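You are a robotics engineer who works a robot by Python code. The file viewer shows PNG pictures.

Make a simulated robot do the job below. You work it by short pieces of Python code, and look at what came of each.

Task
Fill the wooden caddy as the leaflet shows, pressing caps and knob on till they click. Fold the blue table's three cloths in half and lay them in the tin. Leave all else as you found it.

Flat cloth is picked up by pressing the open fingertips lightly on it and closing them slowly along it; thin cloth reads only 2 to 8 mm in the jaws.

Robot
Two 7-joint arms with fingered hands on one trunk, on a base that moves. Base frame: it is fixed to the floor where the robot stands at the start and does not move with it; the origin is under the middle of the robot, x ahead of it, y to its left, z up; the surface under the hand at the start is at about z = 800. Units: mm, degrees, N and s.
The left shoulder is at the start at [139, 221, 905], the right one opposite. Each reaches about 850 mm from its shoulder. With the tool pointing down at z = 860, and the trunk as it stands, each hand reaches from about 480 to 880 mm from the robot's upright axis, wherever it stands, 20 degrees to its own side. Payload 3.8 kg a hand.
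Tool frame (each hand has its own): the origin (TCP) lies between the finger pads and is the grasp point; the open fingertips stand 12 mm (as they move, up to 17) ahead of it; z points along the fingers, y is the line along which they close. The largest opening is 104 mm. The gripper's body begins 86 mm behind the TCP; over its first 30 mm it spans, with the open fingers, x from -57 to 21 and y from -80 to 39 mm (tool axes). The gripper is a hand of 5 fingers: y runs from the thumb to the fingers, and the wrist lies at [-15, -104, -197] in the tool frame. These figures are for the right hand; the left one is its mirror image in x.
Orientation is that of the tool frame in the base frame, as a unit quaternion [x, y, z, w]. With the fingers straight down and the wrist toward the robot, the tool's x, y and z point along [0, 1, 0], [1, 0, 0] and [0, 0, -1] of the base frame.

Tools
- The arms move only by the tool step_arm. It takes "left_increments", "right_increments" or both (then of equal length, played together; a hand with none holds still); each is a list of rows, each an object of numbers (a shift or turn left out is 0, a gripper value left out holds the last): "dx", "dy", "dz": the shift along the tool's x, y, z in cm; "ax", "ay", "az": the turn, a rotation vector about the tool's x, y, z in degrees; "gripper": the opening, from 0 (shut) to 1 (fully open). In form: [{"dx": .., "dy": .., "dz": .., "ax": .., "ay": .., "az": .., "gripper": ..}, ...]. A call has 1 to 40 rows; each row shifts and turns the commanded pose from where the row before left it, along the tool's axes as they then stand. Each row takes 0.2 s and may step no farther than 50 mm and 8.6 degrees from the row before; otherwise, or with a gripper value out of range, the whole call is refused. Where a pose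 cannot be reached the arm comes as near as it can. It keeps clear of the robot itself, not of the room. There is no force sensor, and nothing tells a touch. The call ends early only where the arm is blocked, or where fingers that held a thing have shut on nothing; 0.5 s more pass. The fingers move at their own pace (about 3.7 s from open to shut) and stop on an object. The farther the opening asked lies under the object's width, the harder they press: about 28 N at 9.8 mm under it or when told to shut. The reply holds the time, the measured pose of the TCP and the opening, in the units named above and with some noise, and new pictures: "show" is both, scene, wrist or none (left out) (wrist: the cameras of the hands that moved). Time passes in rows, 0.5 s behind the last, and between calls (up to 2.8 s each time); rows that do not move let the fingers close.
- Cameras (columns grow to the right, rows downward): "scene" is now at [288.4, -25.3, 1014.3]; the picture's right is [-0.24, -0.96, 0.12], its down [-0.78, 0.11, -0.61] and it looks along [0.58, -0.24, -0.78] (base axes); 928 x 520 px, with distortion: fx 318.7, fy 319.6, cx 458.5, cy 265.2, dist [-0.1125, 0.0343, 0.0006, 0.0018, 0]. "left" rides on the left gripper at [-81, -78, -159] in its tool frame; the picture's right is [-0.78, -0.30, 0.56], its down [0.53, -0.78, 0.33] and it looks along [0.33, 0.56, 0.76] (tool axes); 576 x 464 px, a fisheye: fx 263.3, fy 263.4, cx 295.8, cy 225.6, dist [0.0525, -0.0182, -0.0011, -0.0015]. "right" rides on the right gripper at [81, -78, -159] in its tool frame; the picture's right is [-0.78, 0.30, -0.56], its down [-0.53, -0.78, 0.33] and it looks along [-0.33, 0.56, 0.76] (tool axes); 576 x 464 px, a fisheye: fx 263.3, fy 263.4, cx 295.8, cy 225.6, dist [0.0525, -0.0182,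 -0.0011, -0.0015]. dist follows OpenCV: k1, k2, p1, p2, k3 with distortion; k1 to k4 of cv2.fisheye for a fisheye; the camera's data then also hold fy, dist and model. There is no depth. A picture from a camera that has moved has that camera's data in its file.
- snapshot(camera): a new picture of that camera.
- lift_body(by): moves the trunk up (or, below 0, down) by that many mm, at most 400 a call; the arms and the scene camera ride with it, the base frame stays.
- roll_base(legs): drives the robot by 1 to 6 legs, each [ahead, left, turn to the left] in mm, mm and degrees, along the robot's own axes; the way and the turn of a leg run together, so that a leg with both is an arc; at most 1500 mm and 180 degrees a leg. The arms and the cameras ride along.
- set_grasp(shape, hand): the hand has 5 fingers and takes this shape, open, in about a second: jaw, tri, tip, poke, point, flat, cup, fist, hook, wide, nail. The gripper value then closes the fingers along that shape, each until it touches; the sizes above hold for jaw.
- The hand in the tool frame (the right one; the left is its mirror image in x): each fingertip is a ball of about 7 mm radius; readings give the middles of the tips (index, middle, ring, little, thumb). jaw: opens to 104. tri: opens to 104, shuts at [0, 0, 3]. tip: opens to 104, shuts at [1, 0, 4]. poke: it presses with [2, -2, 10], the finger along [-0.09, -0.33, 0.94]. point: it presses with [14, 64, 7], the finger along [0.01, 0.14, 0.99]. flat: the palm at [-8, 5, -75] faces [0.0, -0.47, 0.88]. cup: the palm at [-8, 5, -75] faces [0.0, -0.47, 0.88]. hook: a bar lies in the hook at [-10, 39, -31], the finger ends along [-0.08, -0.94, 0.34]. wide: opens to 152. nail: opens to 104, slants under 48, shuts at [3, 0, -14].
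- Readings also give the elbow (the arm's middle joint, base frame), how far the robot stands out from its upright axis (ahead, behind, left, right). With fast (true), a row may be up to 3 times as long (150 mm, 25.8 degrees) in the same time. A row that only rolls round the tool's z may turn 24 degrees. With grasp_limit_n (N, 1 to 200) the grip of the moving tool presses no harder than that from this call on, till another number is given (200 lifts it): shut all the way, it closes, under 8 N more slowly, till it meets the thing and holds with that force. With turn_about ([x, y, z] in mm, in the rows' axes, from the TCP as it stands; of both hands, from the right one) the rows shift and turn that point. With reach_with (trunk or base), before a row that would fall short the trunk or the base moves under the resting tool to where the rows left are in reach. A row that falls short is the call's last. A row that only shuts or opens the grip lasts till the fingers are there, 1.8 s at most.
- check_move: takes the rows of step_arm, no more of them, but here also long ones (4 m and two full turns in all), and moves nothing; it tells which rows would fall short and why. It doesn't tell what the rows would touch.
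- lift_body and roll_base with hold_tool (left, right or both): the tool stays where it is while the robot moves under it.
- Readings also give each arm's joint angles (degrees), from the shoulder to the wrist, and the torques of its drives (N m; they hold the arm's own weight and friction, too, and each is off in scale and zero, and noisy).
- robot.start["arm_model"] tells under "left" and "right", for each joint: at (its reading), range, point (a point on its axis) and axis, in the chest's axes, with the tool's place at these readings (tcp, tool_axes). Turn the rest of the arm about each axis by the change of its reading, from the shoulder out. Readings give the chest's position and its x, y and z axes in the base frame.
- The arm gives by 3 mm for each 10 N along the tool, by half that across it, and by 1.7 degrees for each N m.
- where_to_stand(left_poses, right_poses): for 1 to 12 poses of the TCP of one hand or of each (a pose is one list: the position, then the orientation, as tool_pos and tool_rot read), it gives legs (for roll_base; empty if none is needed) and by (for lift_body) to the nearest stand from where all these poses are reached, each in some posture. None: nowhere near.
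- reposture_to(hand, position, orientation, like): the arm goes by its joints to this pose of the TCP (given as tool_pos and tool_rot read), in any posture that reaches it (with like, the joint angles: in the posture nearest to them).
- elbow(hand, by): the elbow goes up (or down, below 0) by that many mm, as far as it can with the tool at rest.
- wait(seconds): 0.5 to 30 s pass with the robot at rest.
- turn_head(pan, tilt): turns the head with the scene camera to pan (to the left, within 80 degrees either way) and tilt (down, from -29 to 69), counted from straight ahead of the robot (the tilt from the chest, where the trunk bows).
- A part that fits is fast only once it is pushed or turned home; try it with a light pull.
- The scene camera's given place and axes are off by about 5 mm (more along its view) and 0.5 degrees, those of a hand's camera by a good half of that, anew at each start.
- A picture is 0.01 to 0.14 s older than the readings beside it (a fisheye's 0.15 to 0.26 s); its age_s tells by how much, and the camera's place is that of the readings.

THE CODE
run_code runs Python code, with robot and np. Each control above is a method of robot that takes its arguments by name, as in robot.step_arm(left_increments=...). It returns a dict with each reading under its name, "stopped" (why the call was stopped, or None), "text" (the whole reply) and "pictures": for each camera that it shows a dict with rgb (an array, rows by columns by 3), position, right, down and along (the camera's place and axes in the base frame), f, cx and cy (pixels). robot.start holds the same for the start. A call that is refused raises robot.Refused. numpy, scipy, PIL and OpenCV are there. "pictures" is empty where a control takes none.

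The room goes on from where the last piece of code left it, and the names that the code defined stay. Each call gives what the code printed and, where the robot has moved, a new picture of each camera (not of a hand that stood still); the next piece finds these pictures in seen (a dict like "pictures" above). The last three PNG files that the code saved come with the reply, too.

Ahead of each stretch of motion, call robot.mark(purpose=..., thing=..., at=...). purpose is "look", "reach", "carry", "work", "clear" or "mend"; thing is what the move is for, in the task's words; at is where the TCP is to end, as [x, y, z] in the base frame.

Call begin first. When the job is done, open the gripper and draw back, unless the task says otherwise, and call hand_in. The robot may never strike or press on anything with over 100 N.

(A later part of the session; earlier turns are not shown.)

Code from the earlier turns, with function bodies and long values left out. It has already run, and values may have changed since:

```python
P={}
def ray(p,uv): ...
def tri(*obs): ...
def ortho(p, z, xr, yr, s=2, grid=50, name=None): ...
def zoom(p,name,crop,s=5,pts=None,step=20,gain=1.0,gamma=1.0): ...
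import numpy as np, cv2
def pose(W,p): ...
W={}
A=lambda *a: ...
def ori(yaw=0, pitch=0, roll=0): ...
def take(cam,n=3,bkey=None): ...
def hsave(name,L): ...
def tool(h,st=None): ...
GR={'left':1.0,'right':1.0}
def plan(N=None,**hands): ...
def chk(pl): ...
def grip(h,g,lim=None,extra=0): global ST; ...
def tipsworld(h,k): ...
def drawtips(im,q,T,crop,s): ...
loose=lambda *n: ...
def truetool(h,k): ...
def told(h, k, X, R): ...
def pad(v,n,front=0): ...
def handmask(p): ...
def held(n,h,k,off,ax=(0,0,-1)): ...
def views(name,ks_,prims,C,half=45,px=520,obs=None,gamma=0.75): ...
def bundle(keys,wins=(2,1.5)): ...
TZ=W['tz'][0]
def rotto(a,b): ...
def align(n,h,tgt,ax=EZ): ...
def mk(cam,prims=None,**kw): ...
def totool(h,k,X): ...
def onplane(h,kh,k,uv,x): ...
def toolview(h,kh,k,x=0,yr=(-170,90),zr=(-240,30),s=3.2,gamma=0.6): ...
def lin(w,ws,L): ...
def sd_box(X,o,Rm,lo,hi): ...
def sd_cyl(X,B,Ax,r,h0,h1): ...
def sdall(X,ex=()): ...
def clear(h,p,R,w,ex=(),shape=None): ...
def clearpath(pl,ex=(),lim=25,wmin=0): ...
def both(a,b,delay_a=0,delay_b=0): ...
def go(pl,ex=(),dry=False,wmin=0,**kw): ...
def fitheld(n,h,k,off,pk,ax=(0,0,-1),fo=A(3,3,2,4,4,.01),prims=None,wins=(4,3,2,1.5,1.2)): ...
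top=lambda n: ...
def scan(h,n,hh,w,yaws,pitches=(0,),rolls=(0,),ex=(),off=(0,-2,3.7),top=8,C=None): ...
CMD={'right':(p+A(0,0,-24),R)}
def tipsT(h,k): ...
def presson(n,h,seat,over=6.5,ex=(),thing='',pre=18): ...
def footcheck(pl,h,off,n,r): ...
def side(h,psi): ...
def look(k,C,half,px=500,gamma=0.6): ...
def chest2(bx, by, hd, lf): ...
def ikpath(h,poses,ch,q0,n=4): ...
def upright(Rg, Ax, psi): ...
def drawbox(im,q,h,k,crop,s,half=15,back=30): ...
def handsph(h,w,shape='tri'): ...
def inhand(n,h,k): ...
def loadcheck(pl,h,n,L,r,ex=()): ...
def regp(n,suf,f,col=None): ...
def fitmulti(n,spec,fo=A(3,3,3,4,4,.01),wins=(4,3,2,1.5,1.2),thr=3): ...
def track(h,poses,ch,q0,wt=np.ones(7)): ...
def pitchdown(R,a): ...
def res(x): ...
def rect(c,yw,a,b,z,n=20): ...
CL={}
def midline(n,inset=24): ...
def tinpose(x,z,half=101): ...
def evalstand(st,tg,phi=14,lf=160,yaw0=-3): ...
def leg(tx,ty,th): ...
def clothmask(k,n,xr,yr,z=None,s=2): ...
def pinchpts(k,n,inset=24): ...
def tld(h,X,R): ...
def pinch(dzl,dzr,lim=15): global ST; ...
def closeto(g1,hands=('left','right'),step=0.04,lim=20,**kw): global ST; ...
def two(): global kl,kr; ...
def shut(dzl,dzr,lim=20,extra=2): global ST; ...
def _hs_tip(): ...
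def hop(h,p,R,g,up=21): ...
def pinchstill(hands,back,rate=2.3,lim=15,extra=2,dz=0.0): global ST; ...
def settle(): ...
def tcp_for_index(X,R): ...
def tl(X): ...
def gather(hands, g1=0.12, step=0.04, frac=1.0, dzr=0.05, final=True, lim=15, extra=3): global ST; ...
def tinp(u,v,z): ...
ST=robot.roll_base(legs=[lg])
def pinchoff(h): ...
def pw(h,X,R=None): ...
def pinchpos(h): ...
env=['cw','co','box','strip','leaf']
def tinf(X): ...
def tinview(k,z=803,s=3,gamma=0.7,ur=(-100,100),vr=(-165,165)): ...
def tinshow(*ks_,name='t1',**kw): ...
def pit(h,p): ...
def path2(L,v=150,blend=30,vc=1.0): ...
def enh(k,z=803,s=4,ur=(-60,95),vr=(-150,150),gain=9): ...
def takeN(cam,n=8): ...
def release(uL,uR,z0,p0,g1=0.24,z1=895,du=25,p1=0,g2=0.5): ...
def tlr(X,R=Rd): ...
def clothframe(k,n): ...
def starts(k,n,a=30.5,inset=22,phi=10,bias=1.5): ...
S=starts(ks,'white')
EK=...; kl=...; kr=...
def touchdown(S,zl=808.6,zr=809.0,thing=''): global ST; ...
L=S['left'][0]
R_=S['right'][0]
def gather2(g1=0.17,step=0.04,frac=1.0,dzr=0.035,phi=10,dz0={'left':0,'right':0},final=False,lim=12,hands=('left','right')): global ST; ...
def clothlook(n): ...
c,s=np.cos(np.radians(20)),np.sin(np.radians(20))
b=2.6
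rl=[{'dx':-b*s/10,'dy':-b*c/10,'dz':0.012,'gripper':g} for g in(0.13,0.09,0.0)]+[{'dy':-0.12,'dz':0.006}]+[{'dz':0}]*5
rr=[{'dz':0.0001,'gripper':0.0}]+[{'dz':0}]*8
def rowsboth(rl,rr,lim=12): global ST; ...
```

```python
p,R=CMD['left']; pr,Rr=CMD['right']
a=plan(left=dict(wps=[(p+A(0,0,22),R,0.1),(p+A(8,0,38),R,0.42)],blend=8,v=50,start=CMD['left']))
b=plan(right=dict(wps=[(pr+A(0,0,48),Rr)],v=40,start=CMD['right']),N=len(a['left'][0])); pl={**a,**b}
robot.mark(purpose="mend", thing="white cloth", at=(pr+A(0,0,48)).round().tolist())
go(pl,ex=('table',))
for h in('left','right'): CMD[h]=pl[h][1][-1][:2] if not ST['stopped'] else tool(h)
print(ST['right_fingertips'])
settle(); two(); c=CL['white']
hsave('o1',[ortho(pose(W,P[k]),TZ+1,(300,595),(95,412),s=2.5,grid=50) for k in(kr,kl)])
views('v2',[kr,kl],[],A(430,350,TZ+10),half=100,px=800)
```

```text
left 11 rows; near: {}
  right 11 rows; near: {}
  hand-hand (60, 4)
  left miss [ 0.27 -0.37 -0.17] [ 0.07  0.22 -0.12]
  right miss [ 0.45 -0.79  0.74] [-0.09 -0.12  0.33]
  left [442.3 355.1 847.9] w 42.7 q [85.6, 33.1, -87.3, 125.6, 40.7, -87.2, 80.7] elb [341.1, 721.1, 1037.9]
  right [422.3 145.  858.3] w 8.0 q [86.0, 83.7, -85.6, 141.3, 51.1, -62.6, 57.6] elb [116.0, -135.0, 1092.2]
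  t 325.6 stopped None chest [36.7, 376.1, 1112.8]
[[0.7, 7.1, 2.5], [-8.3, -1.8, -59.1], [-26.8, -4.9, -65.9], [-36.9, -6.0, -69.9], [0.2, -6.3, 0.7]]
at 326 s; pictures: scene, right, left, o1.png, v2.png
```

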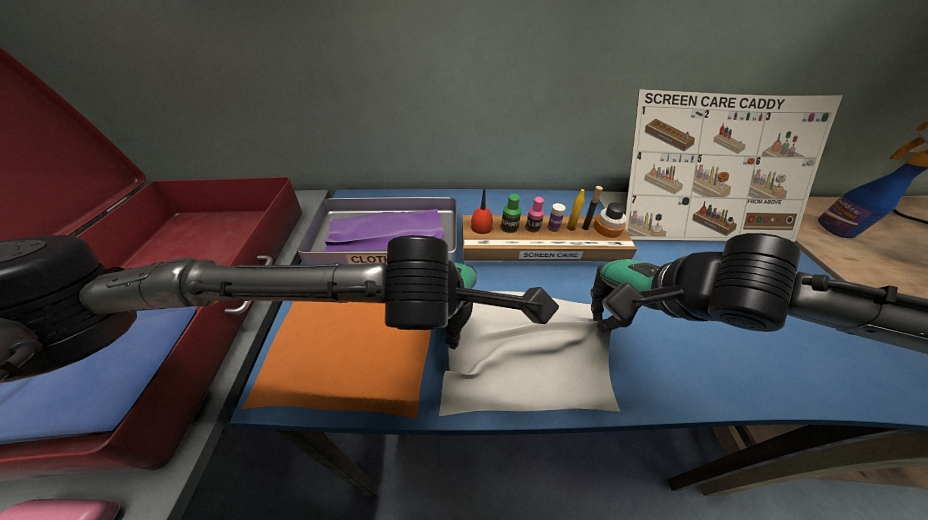

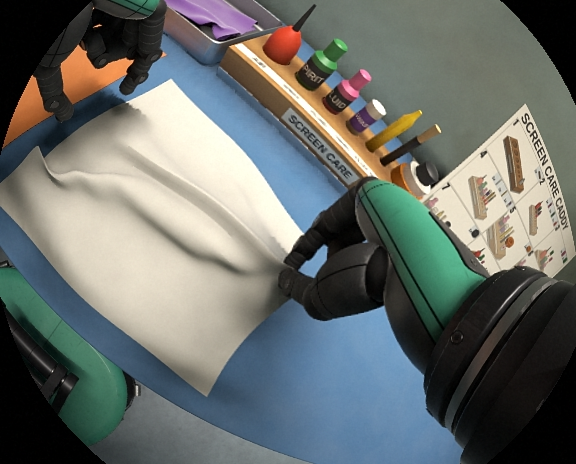

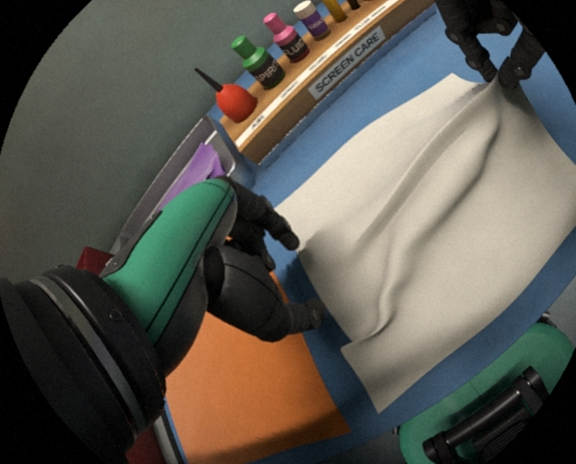

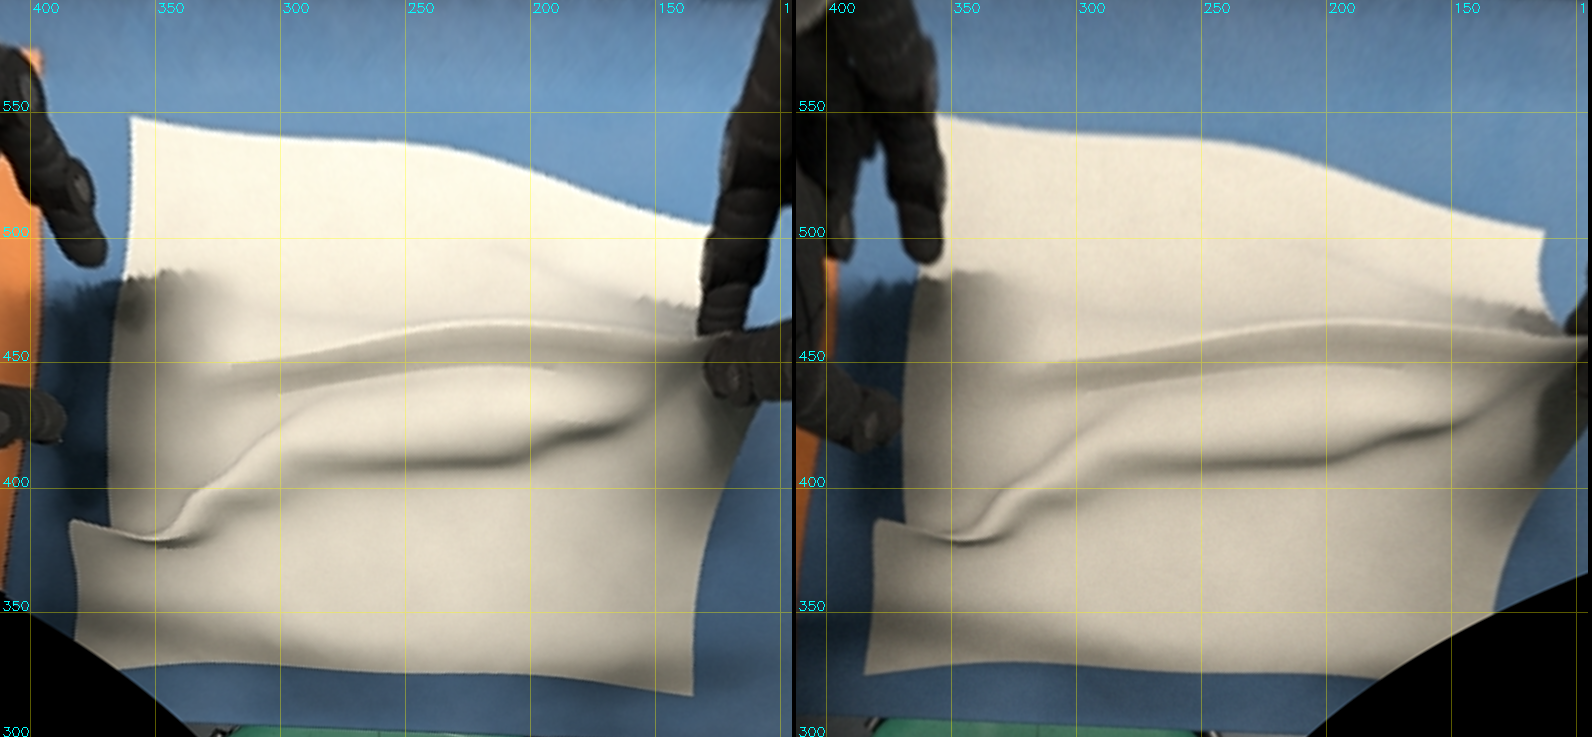

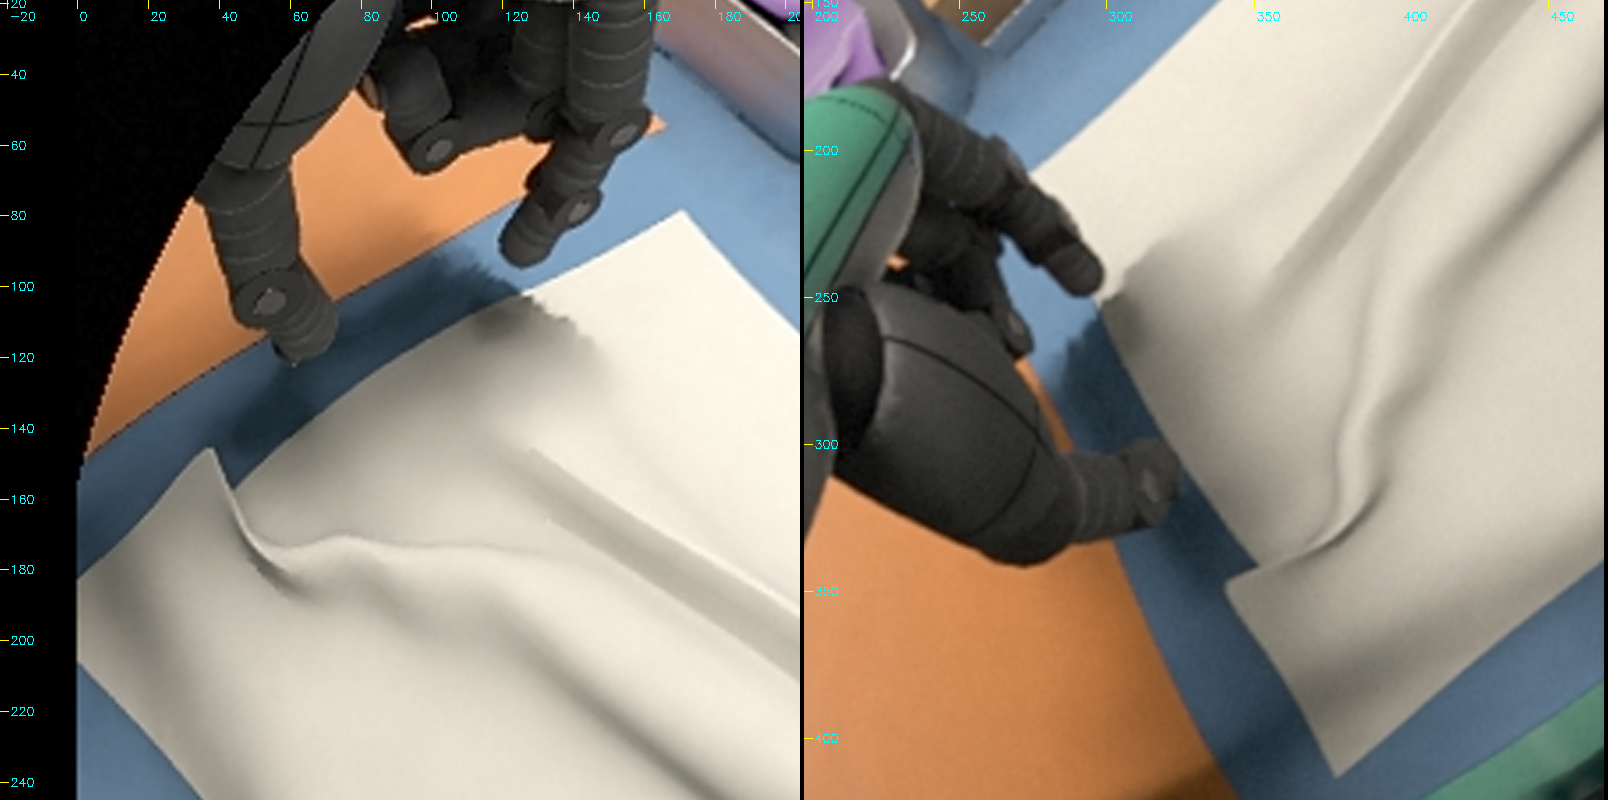

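```python
import inspect
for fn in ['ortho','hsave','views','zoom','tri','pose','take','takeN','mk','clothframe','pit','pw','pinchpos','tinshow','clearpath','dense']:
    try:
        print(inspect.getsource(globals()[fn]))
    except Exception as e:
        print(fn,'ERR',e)
settle(); two(); ks=take('scene')
from PIL import Image
Image.fromarray(P[ks]['rgb']).resize((1392,780)).save('s.png')
hsave('o1',[ortho(pose(W,P[k]),TZ+1,(300,600),(100,420),s=2.5,grid=50) for k in(kr,kl)])
hsave('raw',[np.array(Image.fromarray(P[k]['rgb']).resize((864,696))) for k in (kl,kr)])
print(kr,kl,ks, CL)
```

```text
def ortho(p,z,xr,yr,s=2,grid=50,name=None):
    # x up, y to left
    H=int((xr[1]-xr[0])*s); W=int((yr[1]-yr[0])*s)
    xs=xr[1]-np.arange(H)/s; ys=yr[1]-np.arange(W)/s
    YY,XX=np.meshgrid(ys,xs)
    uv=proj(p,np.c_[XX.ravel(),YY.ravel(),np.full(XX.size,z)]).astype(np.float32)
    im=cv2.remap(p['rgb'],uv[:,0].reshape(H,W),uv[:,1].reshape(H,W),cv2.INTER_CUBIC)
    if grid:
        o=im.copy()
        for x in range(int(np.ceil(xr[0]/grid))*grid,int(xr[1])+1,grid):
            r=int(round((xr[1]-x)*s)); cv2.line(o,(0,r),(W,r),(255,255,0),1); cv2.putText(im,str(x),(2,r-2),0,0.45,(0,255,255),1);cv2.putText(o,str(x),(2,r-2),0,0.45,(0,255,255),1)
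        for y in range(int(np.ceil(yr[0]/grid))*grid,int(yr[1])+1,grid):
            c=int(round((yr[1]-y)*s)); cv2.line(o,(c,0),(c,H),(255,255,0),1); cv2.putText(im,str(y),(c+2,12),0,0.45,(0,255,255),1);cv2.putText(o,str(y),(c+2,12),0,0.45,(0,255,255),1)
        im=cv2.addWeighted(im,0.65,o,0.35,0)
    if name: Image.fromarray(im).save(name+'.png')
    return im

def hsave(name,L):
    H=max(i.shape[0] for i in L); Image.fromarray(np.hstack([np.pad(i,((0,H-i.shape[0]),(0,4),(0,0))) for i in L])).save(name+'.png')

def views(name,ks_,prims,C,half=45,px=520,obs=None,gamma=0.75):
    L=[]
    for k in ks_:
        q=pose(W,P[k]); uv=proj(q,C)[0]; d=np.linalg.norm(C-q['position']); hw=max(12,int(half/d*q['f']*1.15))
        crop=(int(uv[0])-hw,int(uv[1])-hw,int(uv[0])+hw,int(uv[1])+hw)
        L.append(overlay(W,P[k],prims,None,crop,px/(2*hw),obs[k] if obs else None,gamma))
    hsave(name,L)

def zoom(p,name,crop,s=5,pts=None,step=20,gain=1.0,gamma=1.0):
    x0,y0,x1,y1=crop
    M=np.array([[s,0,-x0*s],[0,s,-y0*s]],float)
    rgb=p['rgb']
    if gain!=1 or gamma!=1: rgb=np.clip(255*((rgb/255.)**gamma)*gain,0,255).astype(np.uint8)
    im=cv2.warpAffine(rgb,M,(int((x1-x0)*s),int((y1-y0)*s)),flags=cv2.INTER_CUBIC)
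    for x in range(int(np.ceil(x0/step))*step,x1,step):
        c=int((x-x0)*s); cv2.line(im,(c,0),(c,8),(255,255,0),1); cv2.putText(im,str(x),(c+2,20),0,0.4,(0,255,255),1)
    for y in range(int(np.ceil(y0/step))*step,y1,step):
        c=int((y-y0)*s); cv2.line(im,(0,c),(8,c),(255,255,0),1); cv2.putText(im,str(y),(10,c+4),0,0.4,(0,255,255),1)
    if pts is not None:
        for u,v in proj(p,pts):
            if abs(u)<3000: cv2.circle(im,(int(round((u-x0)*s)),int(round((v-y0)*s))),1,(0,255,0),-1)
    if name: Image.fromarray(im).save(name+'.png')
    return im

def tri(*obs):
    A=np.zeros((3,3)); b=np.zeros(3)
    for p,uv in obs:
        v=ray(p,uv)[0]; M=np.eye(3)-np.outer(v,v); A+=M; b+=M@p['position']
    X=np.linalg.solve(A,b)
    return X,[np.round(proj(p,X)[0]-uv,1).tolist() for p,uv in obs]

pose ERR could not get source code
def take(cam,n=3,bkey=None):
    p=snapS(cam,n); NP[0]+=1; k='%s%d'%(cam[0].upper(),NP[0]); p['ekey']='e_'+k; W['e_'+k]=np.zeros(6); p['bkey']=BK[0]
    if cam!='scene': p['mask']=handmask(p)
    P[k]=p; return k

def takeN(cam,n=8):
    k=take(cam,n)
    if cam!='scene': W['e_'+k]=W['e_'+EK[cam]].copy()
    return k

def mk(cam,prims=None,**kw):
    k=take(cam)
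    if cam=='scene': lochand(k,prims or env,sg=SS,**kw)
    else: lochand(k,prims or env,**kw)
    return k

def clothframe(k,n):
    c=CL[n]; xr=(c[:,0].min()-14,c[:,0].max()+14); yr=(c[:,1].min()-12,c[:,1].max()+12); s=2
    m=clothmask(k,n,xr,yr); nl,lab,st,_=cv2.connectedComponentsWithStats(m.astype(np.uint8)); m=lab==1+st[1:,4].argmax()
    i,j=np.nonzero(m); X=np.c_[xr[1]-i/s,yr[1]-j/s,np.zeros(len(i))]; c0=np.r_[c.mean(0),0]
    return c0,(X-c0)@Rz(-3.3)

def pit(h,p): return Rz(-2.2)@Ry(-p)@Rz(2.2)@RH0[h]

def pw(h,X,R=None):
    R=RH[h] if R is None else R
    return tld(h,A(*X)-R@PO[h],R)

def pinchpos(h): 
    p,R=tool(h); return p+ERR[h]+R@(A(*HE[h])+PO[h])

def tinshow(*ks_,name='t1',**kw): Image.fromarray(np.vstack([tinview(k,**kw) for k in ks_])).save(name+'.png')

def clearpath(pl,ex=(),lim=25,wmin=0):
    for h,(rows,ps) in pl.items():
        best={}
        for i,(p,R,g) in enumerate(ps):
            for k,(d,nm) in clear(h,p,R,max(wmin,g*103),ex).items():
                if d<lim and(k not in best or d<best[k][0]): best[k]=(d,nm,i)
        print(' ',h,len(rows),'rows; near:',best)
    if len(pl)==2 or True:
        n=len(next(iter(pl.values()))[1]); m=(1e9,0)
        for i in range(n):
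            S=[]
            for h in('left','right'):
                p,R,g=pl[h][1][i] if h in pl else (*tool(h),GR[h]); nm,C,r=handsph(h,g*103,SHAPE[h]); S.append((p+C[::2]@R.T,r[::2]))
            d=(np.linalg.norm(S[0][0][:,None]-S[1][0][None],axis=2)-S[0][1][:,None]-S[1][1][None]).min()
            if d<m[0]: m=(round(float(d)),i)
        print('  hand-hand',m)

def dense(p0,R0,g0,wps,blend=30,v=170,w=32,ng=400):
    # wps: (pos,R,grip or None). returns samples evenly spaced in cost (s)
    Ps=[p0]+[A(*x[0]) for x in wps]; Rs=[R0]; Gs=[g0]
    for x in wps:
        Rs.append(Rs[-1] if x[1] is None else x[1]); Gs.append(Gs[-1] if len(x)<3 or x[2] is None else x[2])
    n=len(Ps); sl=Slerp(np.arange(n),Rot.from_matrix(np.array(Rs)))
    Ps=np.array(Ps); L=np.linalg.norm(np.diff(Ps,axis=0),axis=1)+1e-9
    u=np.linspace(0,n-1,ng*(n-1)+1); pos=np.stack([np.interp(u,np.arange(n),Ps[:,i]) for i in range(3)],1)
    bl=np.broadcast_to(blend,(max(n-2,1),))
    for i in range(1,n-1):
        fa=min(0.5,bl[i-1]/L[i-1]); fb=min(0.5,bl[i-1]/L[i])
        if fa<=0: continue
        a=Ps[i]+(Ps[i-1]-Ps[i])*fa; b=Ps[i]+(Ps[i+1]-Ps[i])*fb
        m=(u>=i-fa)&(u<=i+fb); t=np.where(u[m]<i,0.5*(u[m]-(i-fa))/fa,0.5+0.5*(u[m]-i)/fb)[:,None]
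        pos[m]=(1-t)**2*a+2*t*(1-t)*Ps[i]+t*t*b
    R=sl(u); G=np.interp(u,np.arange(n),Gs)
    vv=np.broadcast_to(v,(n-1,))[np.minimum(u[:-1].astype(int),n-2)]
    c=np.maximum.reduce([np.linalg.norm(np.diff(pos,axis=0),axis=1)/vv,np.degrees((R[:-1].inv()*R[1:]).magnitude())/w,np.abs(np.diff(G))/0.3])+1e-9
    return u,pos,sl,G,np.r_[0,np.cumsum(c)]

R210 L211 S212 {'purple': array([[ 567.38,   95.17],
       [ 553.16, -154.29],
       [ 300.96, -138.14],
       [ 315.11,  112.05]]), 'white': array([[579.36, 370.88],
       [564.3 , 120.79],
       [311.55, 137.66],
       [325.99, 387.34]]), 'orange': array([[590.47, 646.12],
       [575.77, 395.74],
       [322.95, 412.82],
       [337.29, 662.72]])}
at 326 s; pictures: s.png, o1.png, raw.png
```

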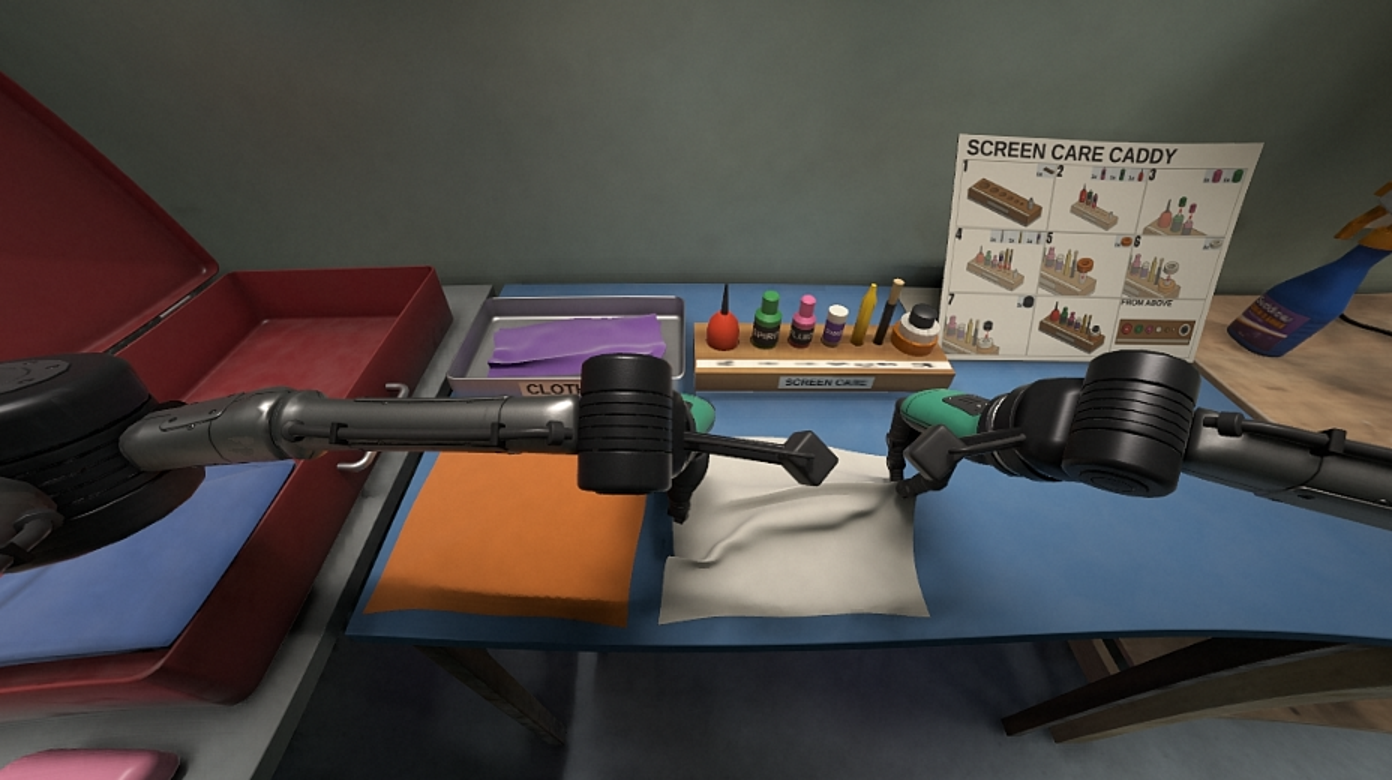

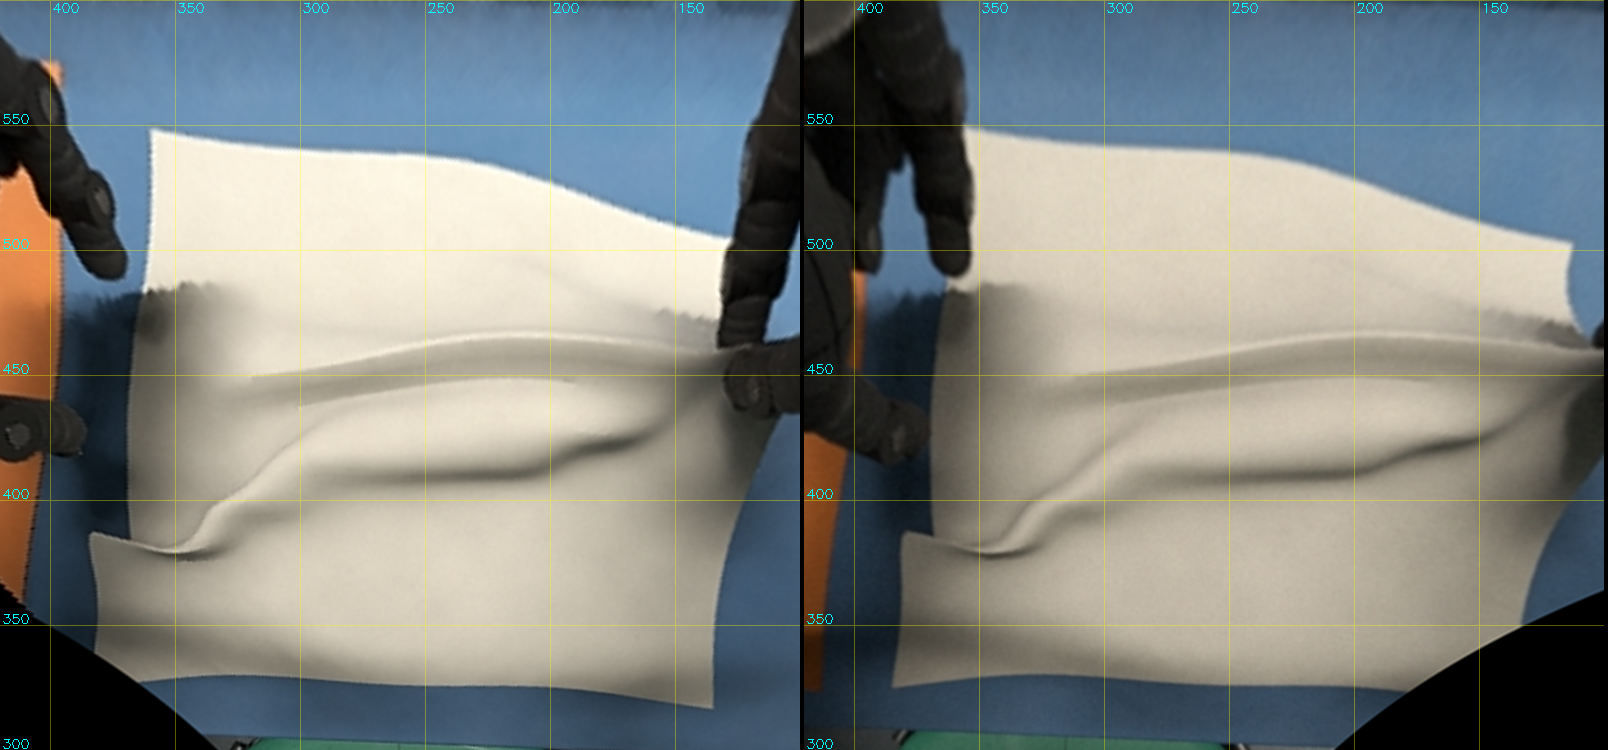

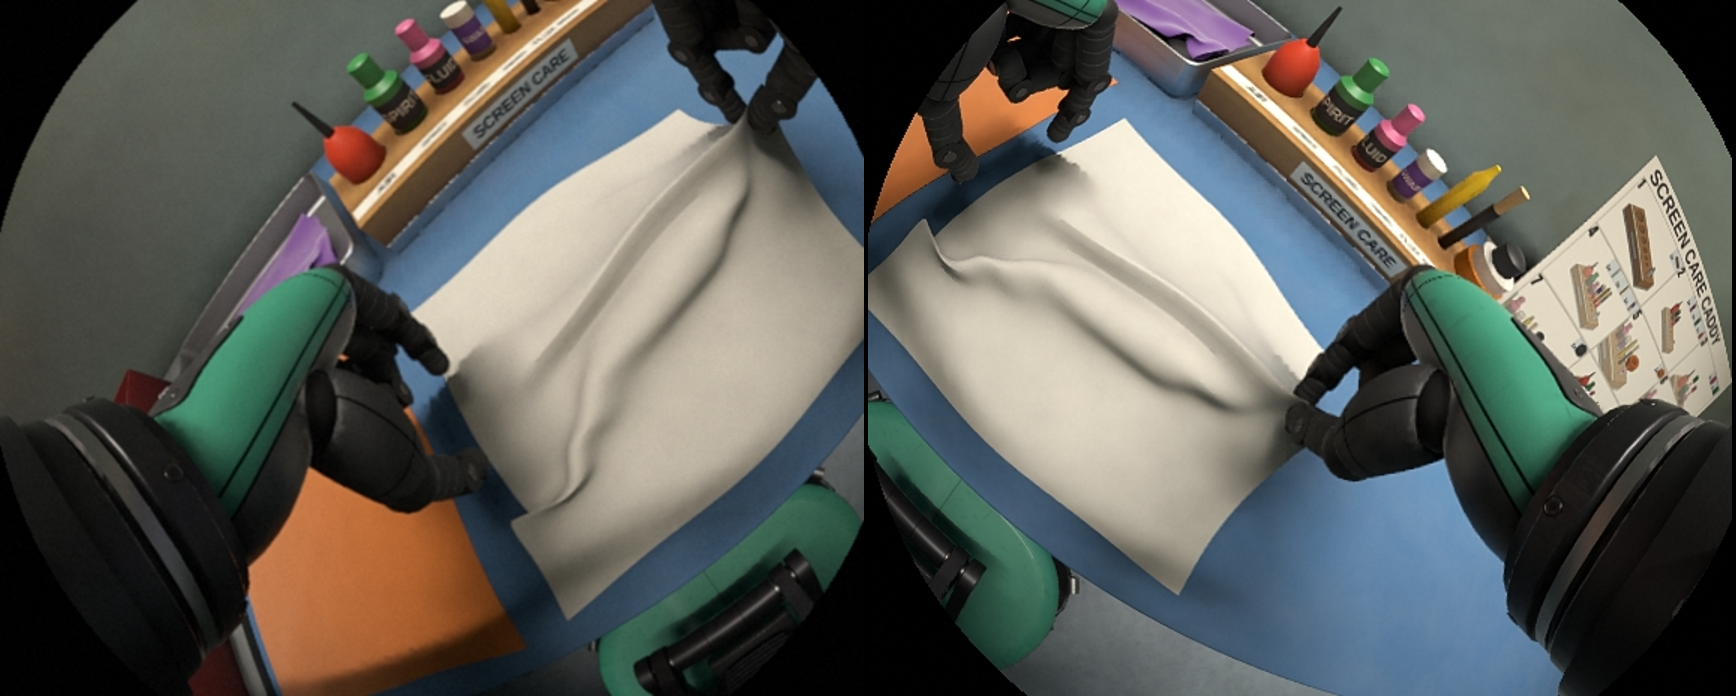

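```python
if 'cw' in env: env.remove('cw')
print(ST['left_fingertips'][0],ST['left_fingertips'][4],GR)
h='left'
Rl=ori(-13.3,-0.5)
m0=tool(h)[0]-CMD[h][0]; t0=np.array(ST[h+'_joint torques'])
p,R=told(h,EK[h],A(424,347,808.1),Rl); p=p-m0*0.7
print(m0,p)
pl=plan(left=dict(wps=[(p+A(0,0,18),R),(p+A(0,0,6),R),(p,R)],blend=[6,2],v=[80,50,15],start=CMD[h]))
robot.mark(purpose="reach", thing="white cloth", at=p.round().tolist())
if go(pl,ex=('table',)):
    CMD[h]=(p,R); print('press',(tool(h)[0]-CMD[h][0]-m0*0.7)[2].round(2),np.array(ST[h+'_joint torques'])-t0,[ST[h+'_fingertips'][i] for i in(0,4)])
settle(); two()
views('v2',[kr,kl],[],tool('left')[0]*A(1,1,0)+A(0,0,TZ+10),half=55,px=700)
```

```text
[-0.1, 28.9, 4.5] [0.1, -29.8, 3.6] {'left': 0.42, 'right': 0.0}
[ 0.27 -0.37 -0.17] [425.44 347.97 810.01]
  left 8 rows; near: {}
  hand-hand (59, 2)
  left miss [ 0.66 -0.57  1.39] [ 0.18 -0.03 -0.03]
  left [426.1 347.4 811.4] w 43.0 q [81.7, 31.4, -91.4, 125.7, 33.5, -86.7, 84.2] elb [339.0, 713.1, 1018.1]
  t 327.4 stopped None chest [36.4, 376.2, 1112.9]
press 1.51 [-1.63 -0.27 -1.59  0.11  0.18 -0.02  0.02] [[0.3, 28.0, 3.9], [0.1, -29.8, 3.6]]
at 327 s; pictures: scene, left, v2.png
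```

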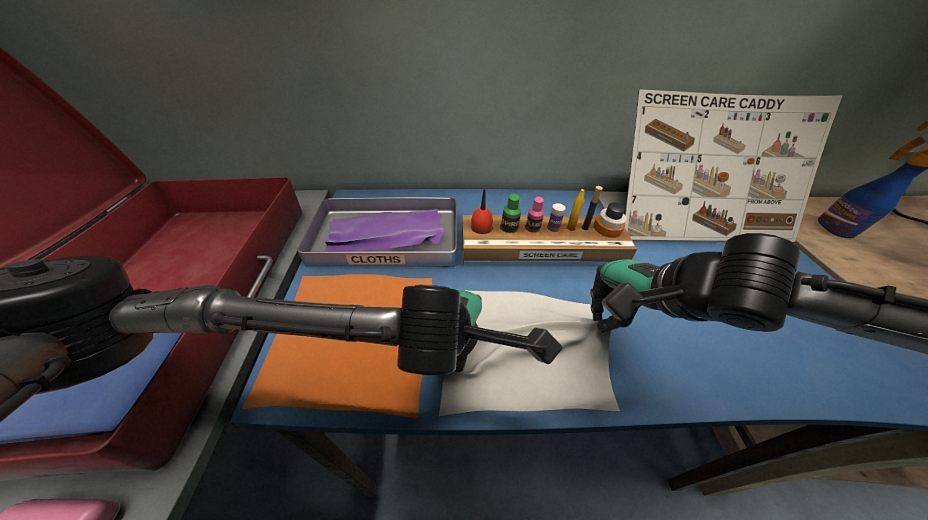

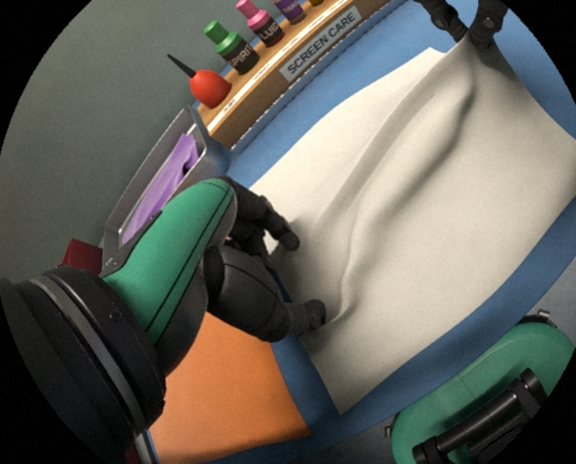

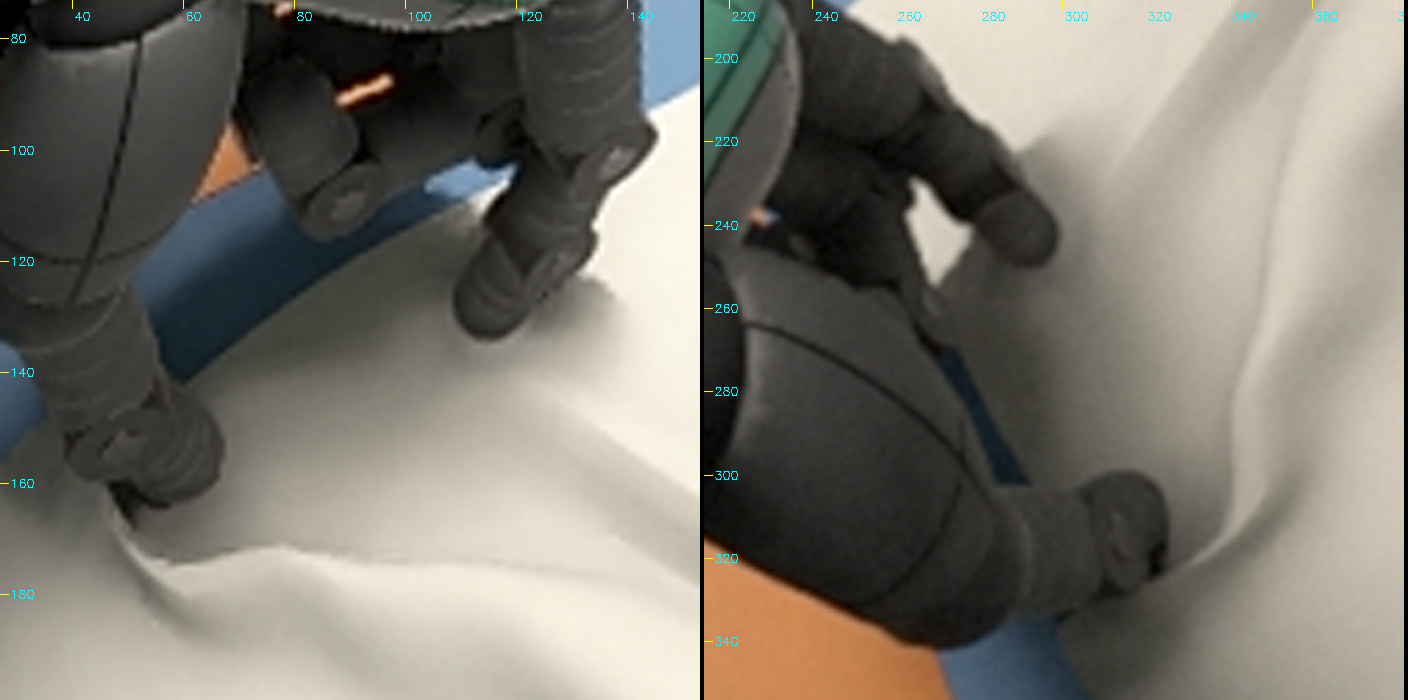

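```python
robot.mark(purpose="reach", thing="white cloth", at=(CMD['left'][0]+A(-14,0,0)).round().tolist())
gather2(g1=0.18,step=0.03,phi=5,hands=('left',))
settle(); two()
views('v2',[kr,kl],[],tool('left')[0]*A(1,1,0)+A(0,0,TZ+10),half=55,px=700)
hsave('o1',[ortho(pose(W,P[k]),TZ+1,(300,600),(100,420),s=2.5,grid=50) for k in(kr,kl)])
```

```text
left 15.4 miss [-0.6   0.14  1.08] [-0.7 11.4  3.7] [  0.1 -13.5   1.9] gap 25.0
None 329.5
at 330 s; pictures: scene, left, v2.png, o1.png
```

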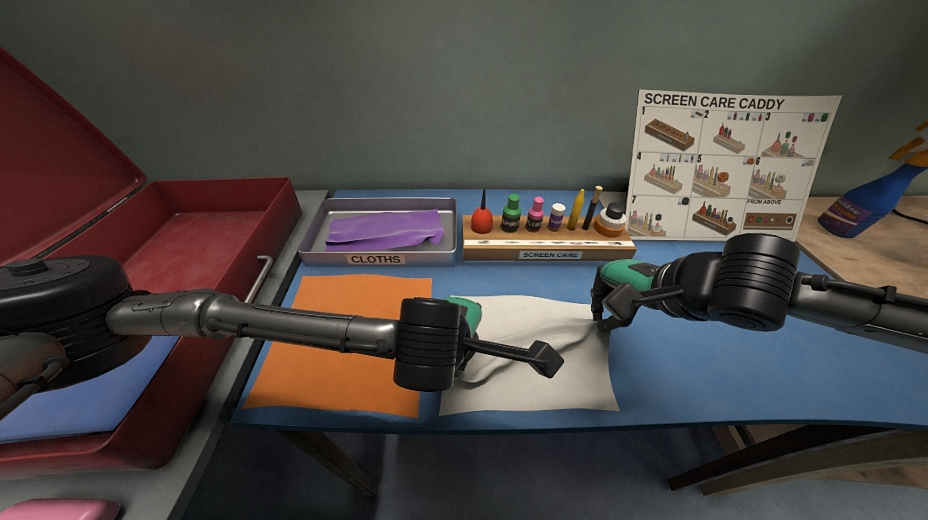

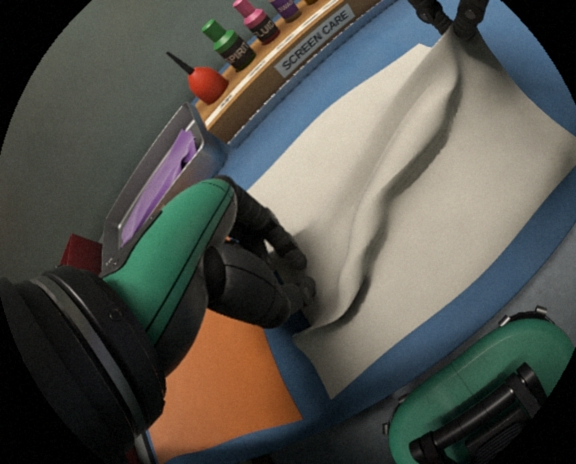

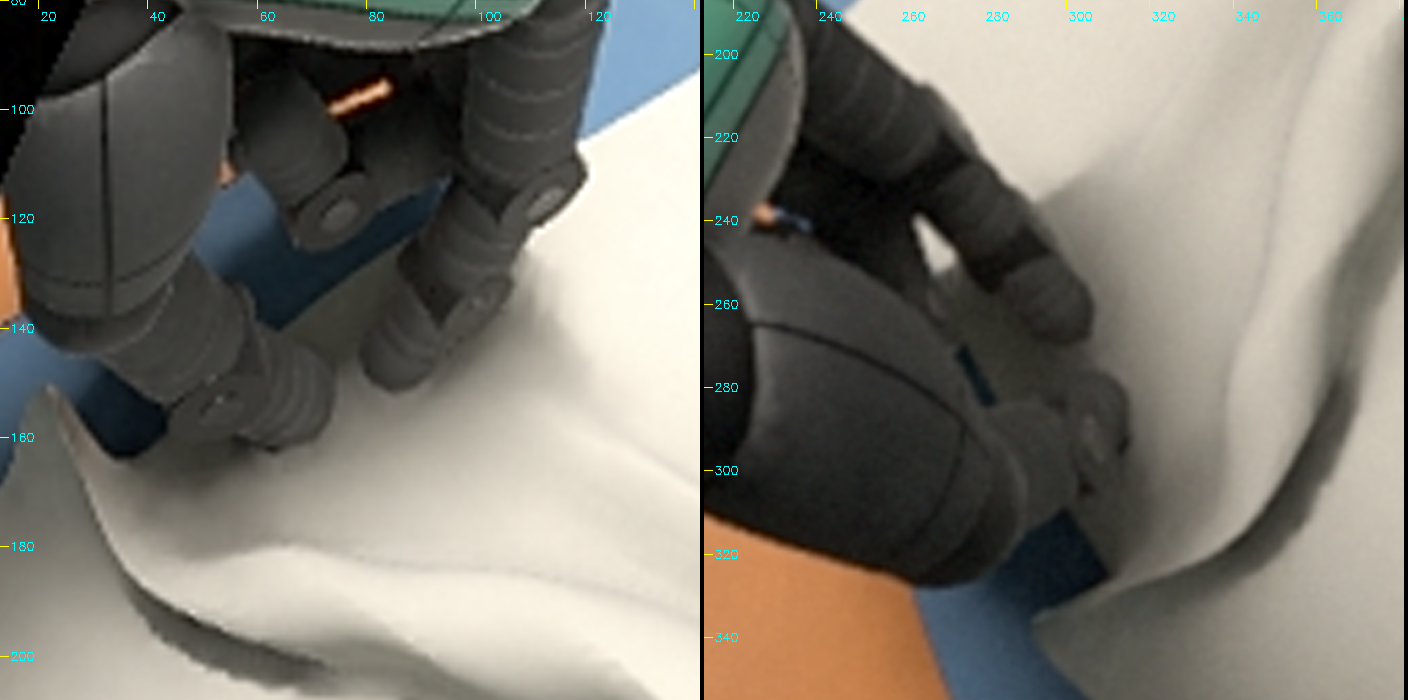

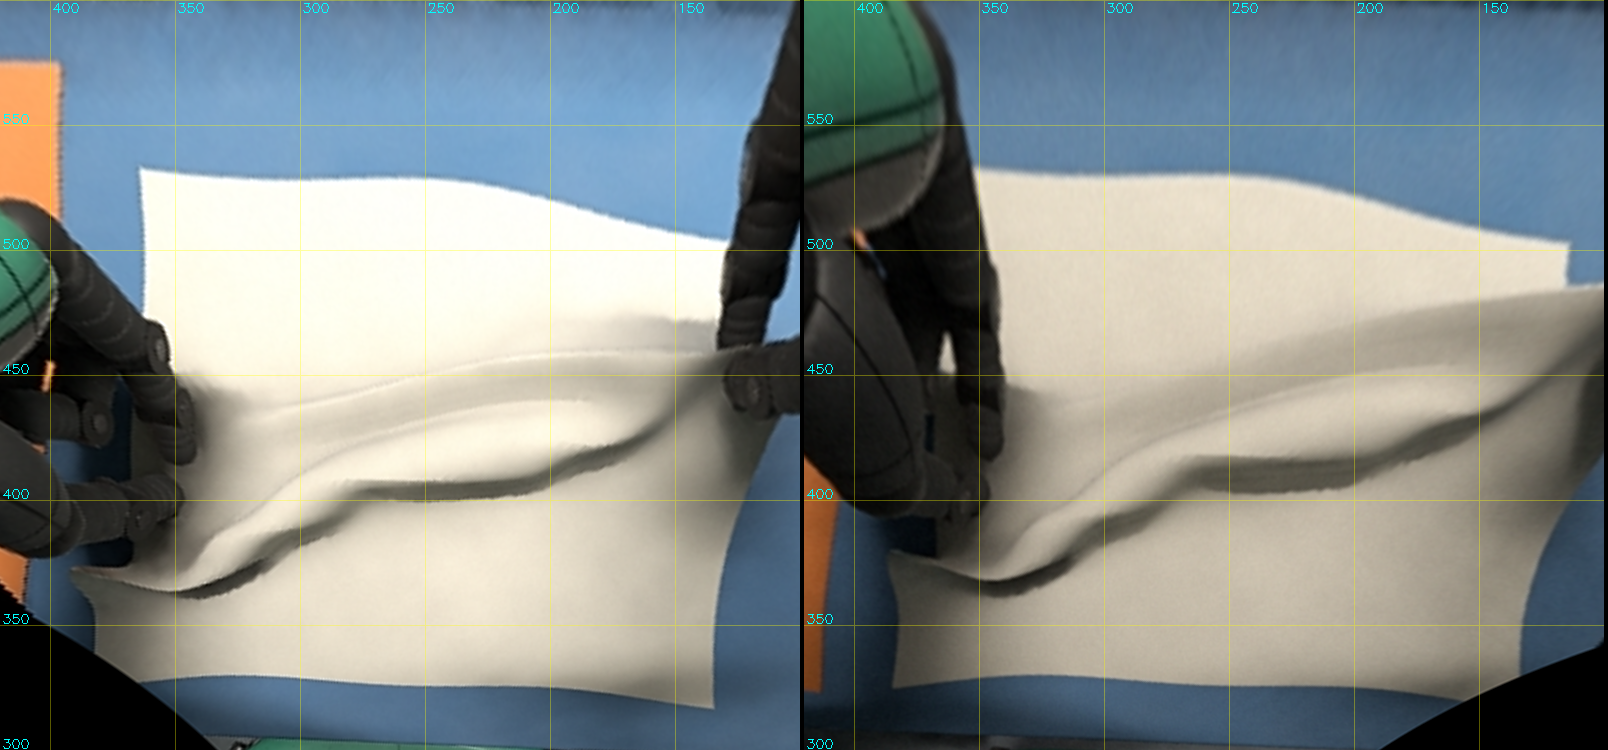

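```python
ks=takeN('scene',4) if False else take('scene')
qr,ql=pose(W,P[kr]),pose(W,P[kl])
print(qr['position'],ql['position'])
a=zoom(P[kr],None,(0,130,110,230),s=8,step=10,gamma=0.8); b=zoom(P[kl],None,(270,260,390,410),s=5.3,step=10,gamma=0.8)
hsave('z1',[a,b])
```

```text
[ 337.66  216.01 1019.6 ] [316.09 288.01 970.19]
at 330 s; pictures: z1.png
```

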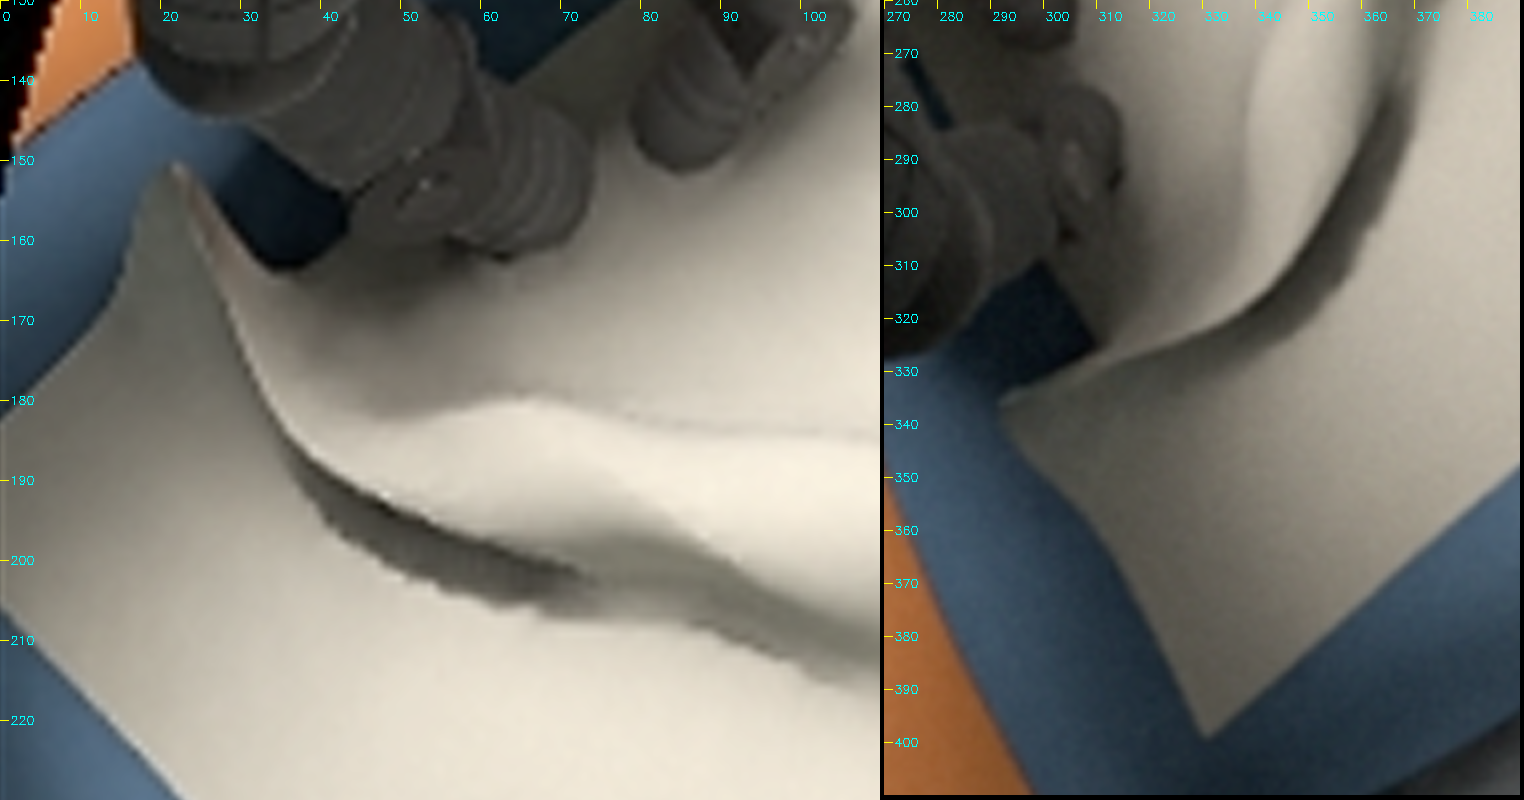

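```python
qs=pose(W,P[ks])
print(tri((qr,A(22,150)),(ql,A(292,335.5))))
for z in (815,820,825,830):
    for q,uv in((qr,A(22,150)),(ql,A(292,335.5))):
        v=ray(q,uv)[0]; print(z,q['position']+v*(z-q['position'][2])/v[2],end=' | ')
    print()
zoom(P[ks],'z2',(420,340,560,425),s=8,step=10,gamma=0.8)
for pt in (3,5):
    R0=ori(-13.3,pt); p,R=told('left',EK['left'],A(378,349,812),R0)
    pl=plan(left=dict(wps=[(CMD['left'][0]+A(0,0,32),CMD['left'][1],0.3),(p+A(0,0,32),R,0.45),(p,R,0.45)],blend=10,v=80,start=CMD['left']))
    print(chk(pl))
```

```text
(array([368.32, 367.18, 831.23]), [[0.0, -0.3], [0.4, 0.1]])
815 [370.79 379.95 815.  ] | 815 [374.62 376.64 815.  ] | 
820 [369.98 375.95 820.  ] | 820 [372.74 373.79 820.  ] | 
825 [369.17 371.94 825.  ] | 825 [370.85 370.93 825.  ] | 
830 [368.36 367.93 830.  ] | 830 [368.97 368.08 830.  ] | 
every row is in reach
left fingertips at the last pose, as now bent (base frame): [[391.0, 345.0, 810.0], [375.0, 359.0, 861.0], [375.0, 374.0, 868.0], [377.0, 386.0, 875.0], [366.0, 352.0, 810.0]]
every row is in reach
left fingertips at the last pose, as now bent (base frame): [[391.0, 345.0, 811.0], [374.0, 359.0, 860.0], [373.0, 375.0, 868.0], [375.0, 387.0, 874.0], [366.0, 352.0, 809.0]]
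at 330 s; pictures: scene, z2.png
```

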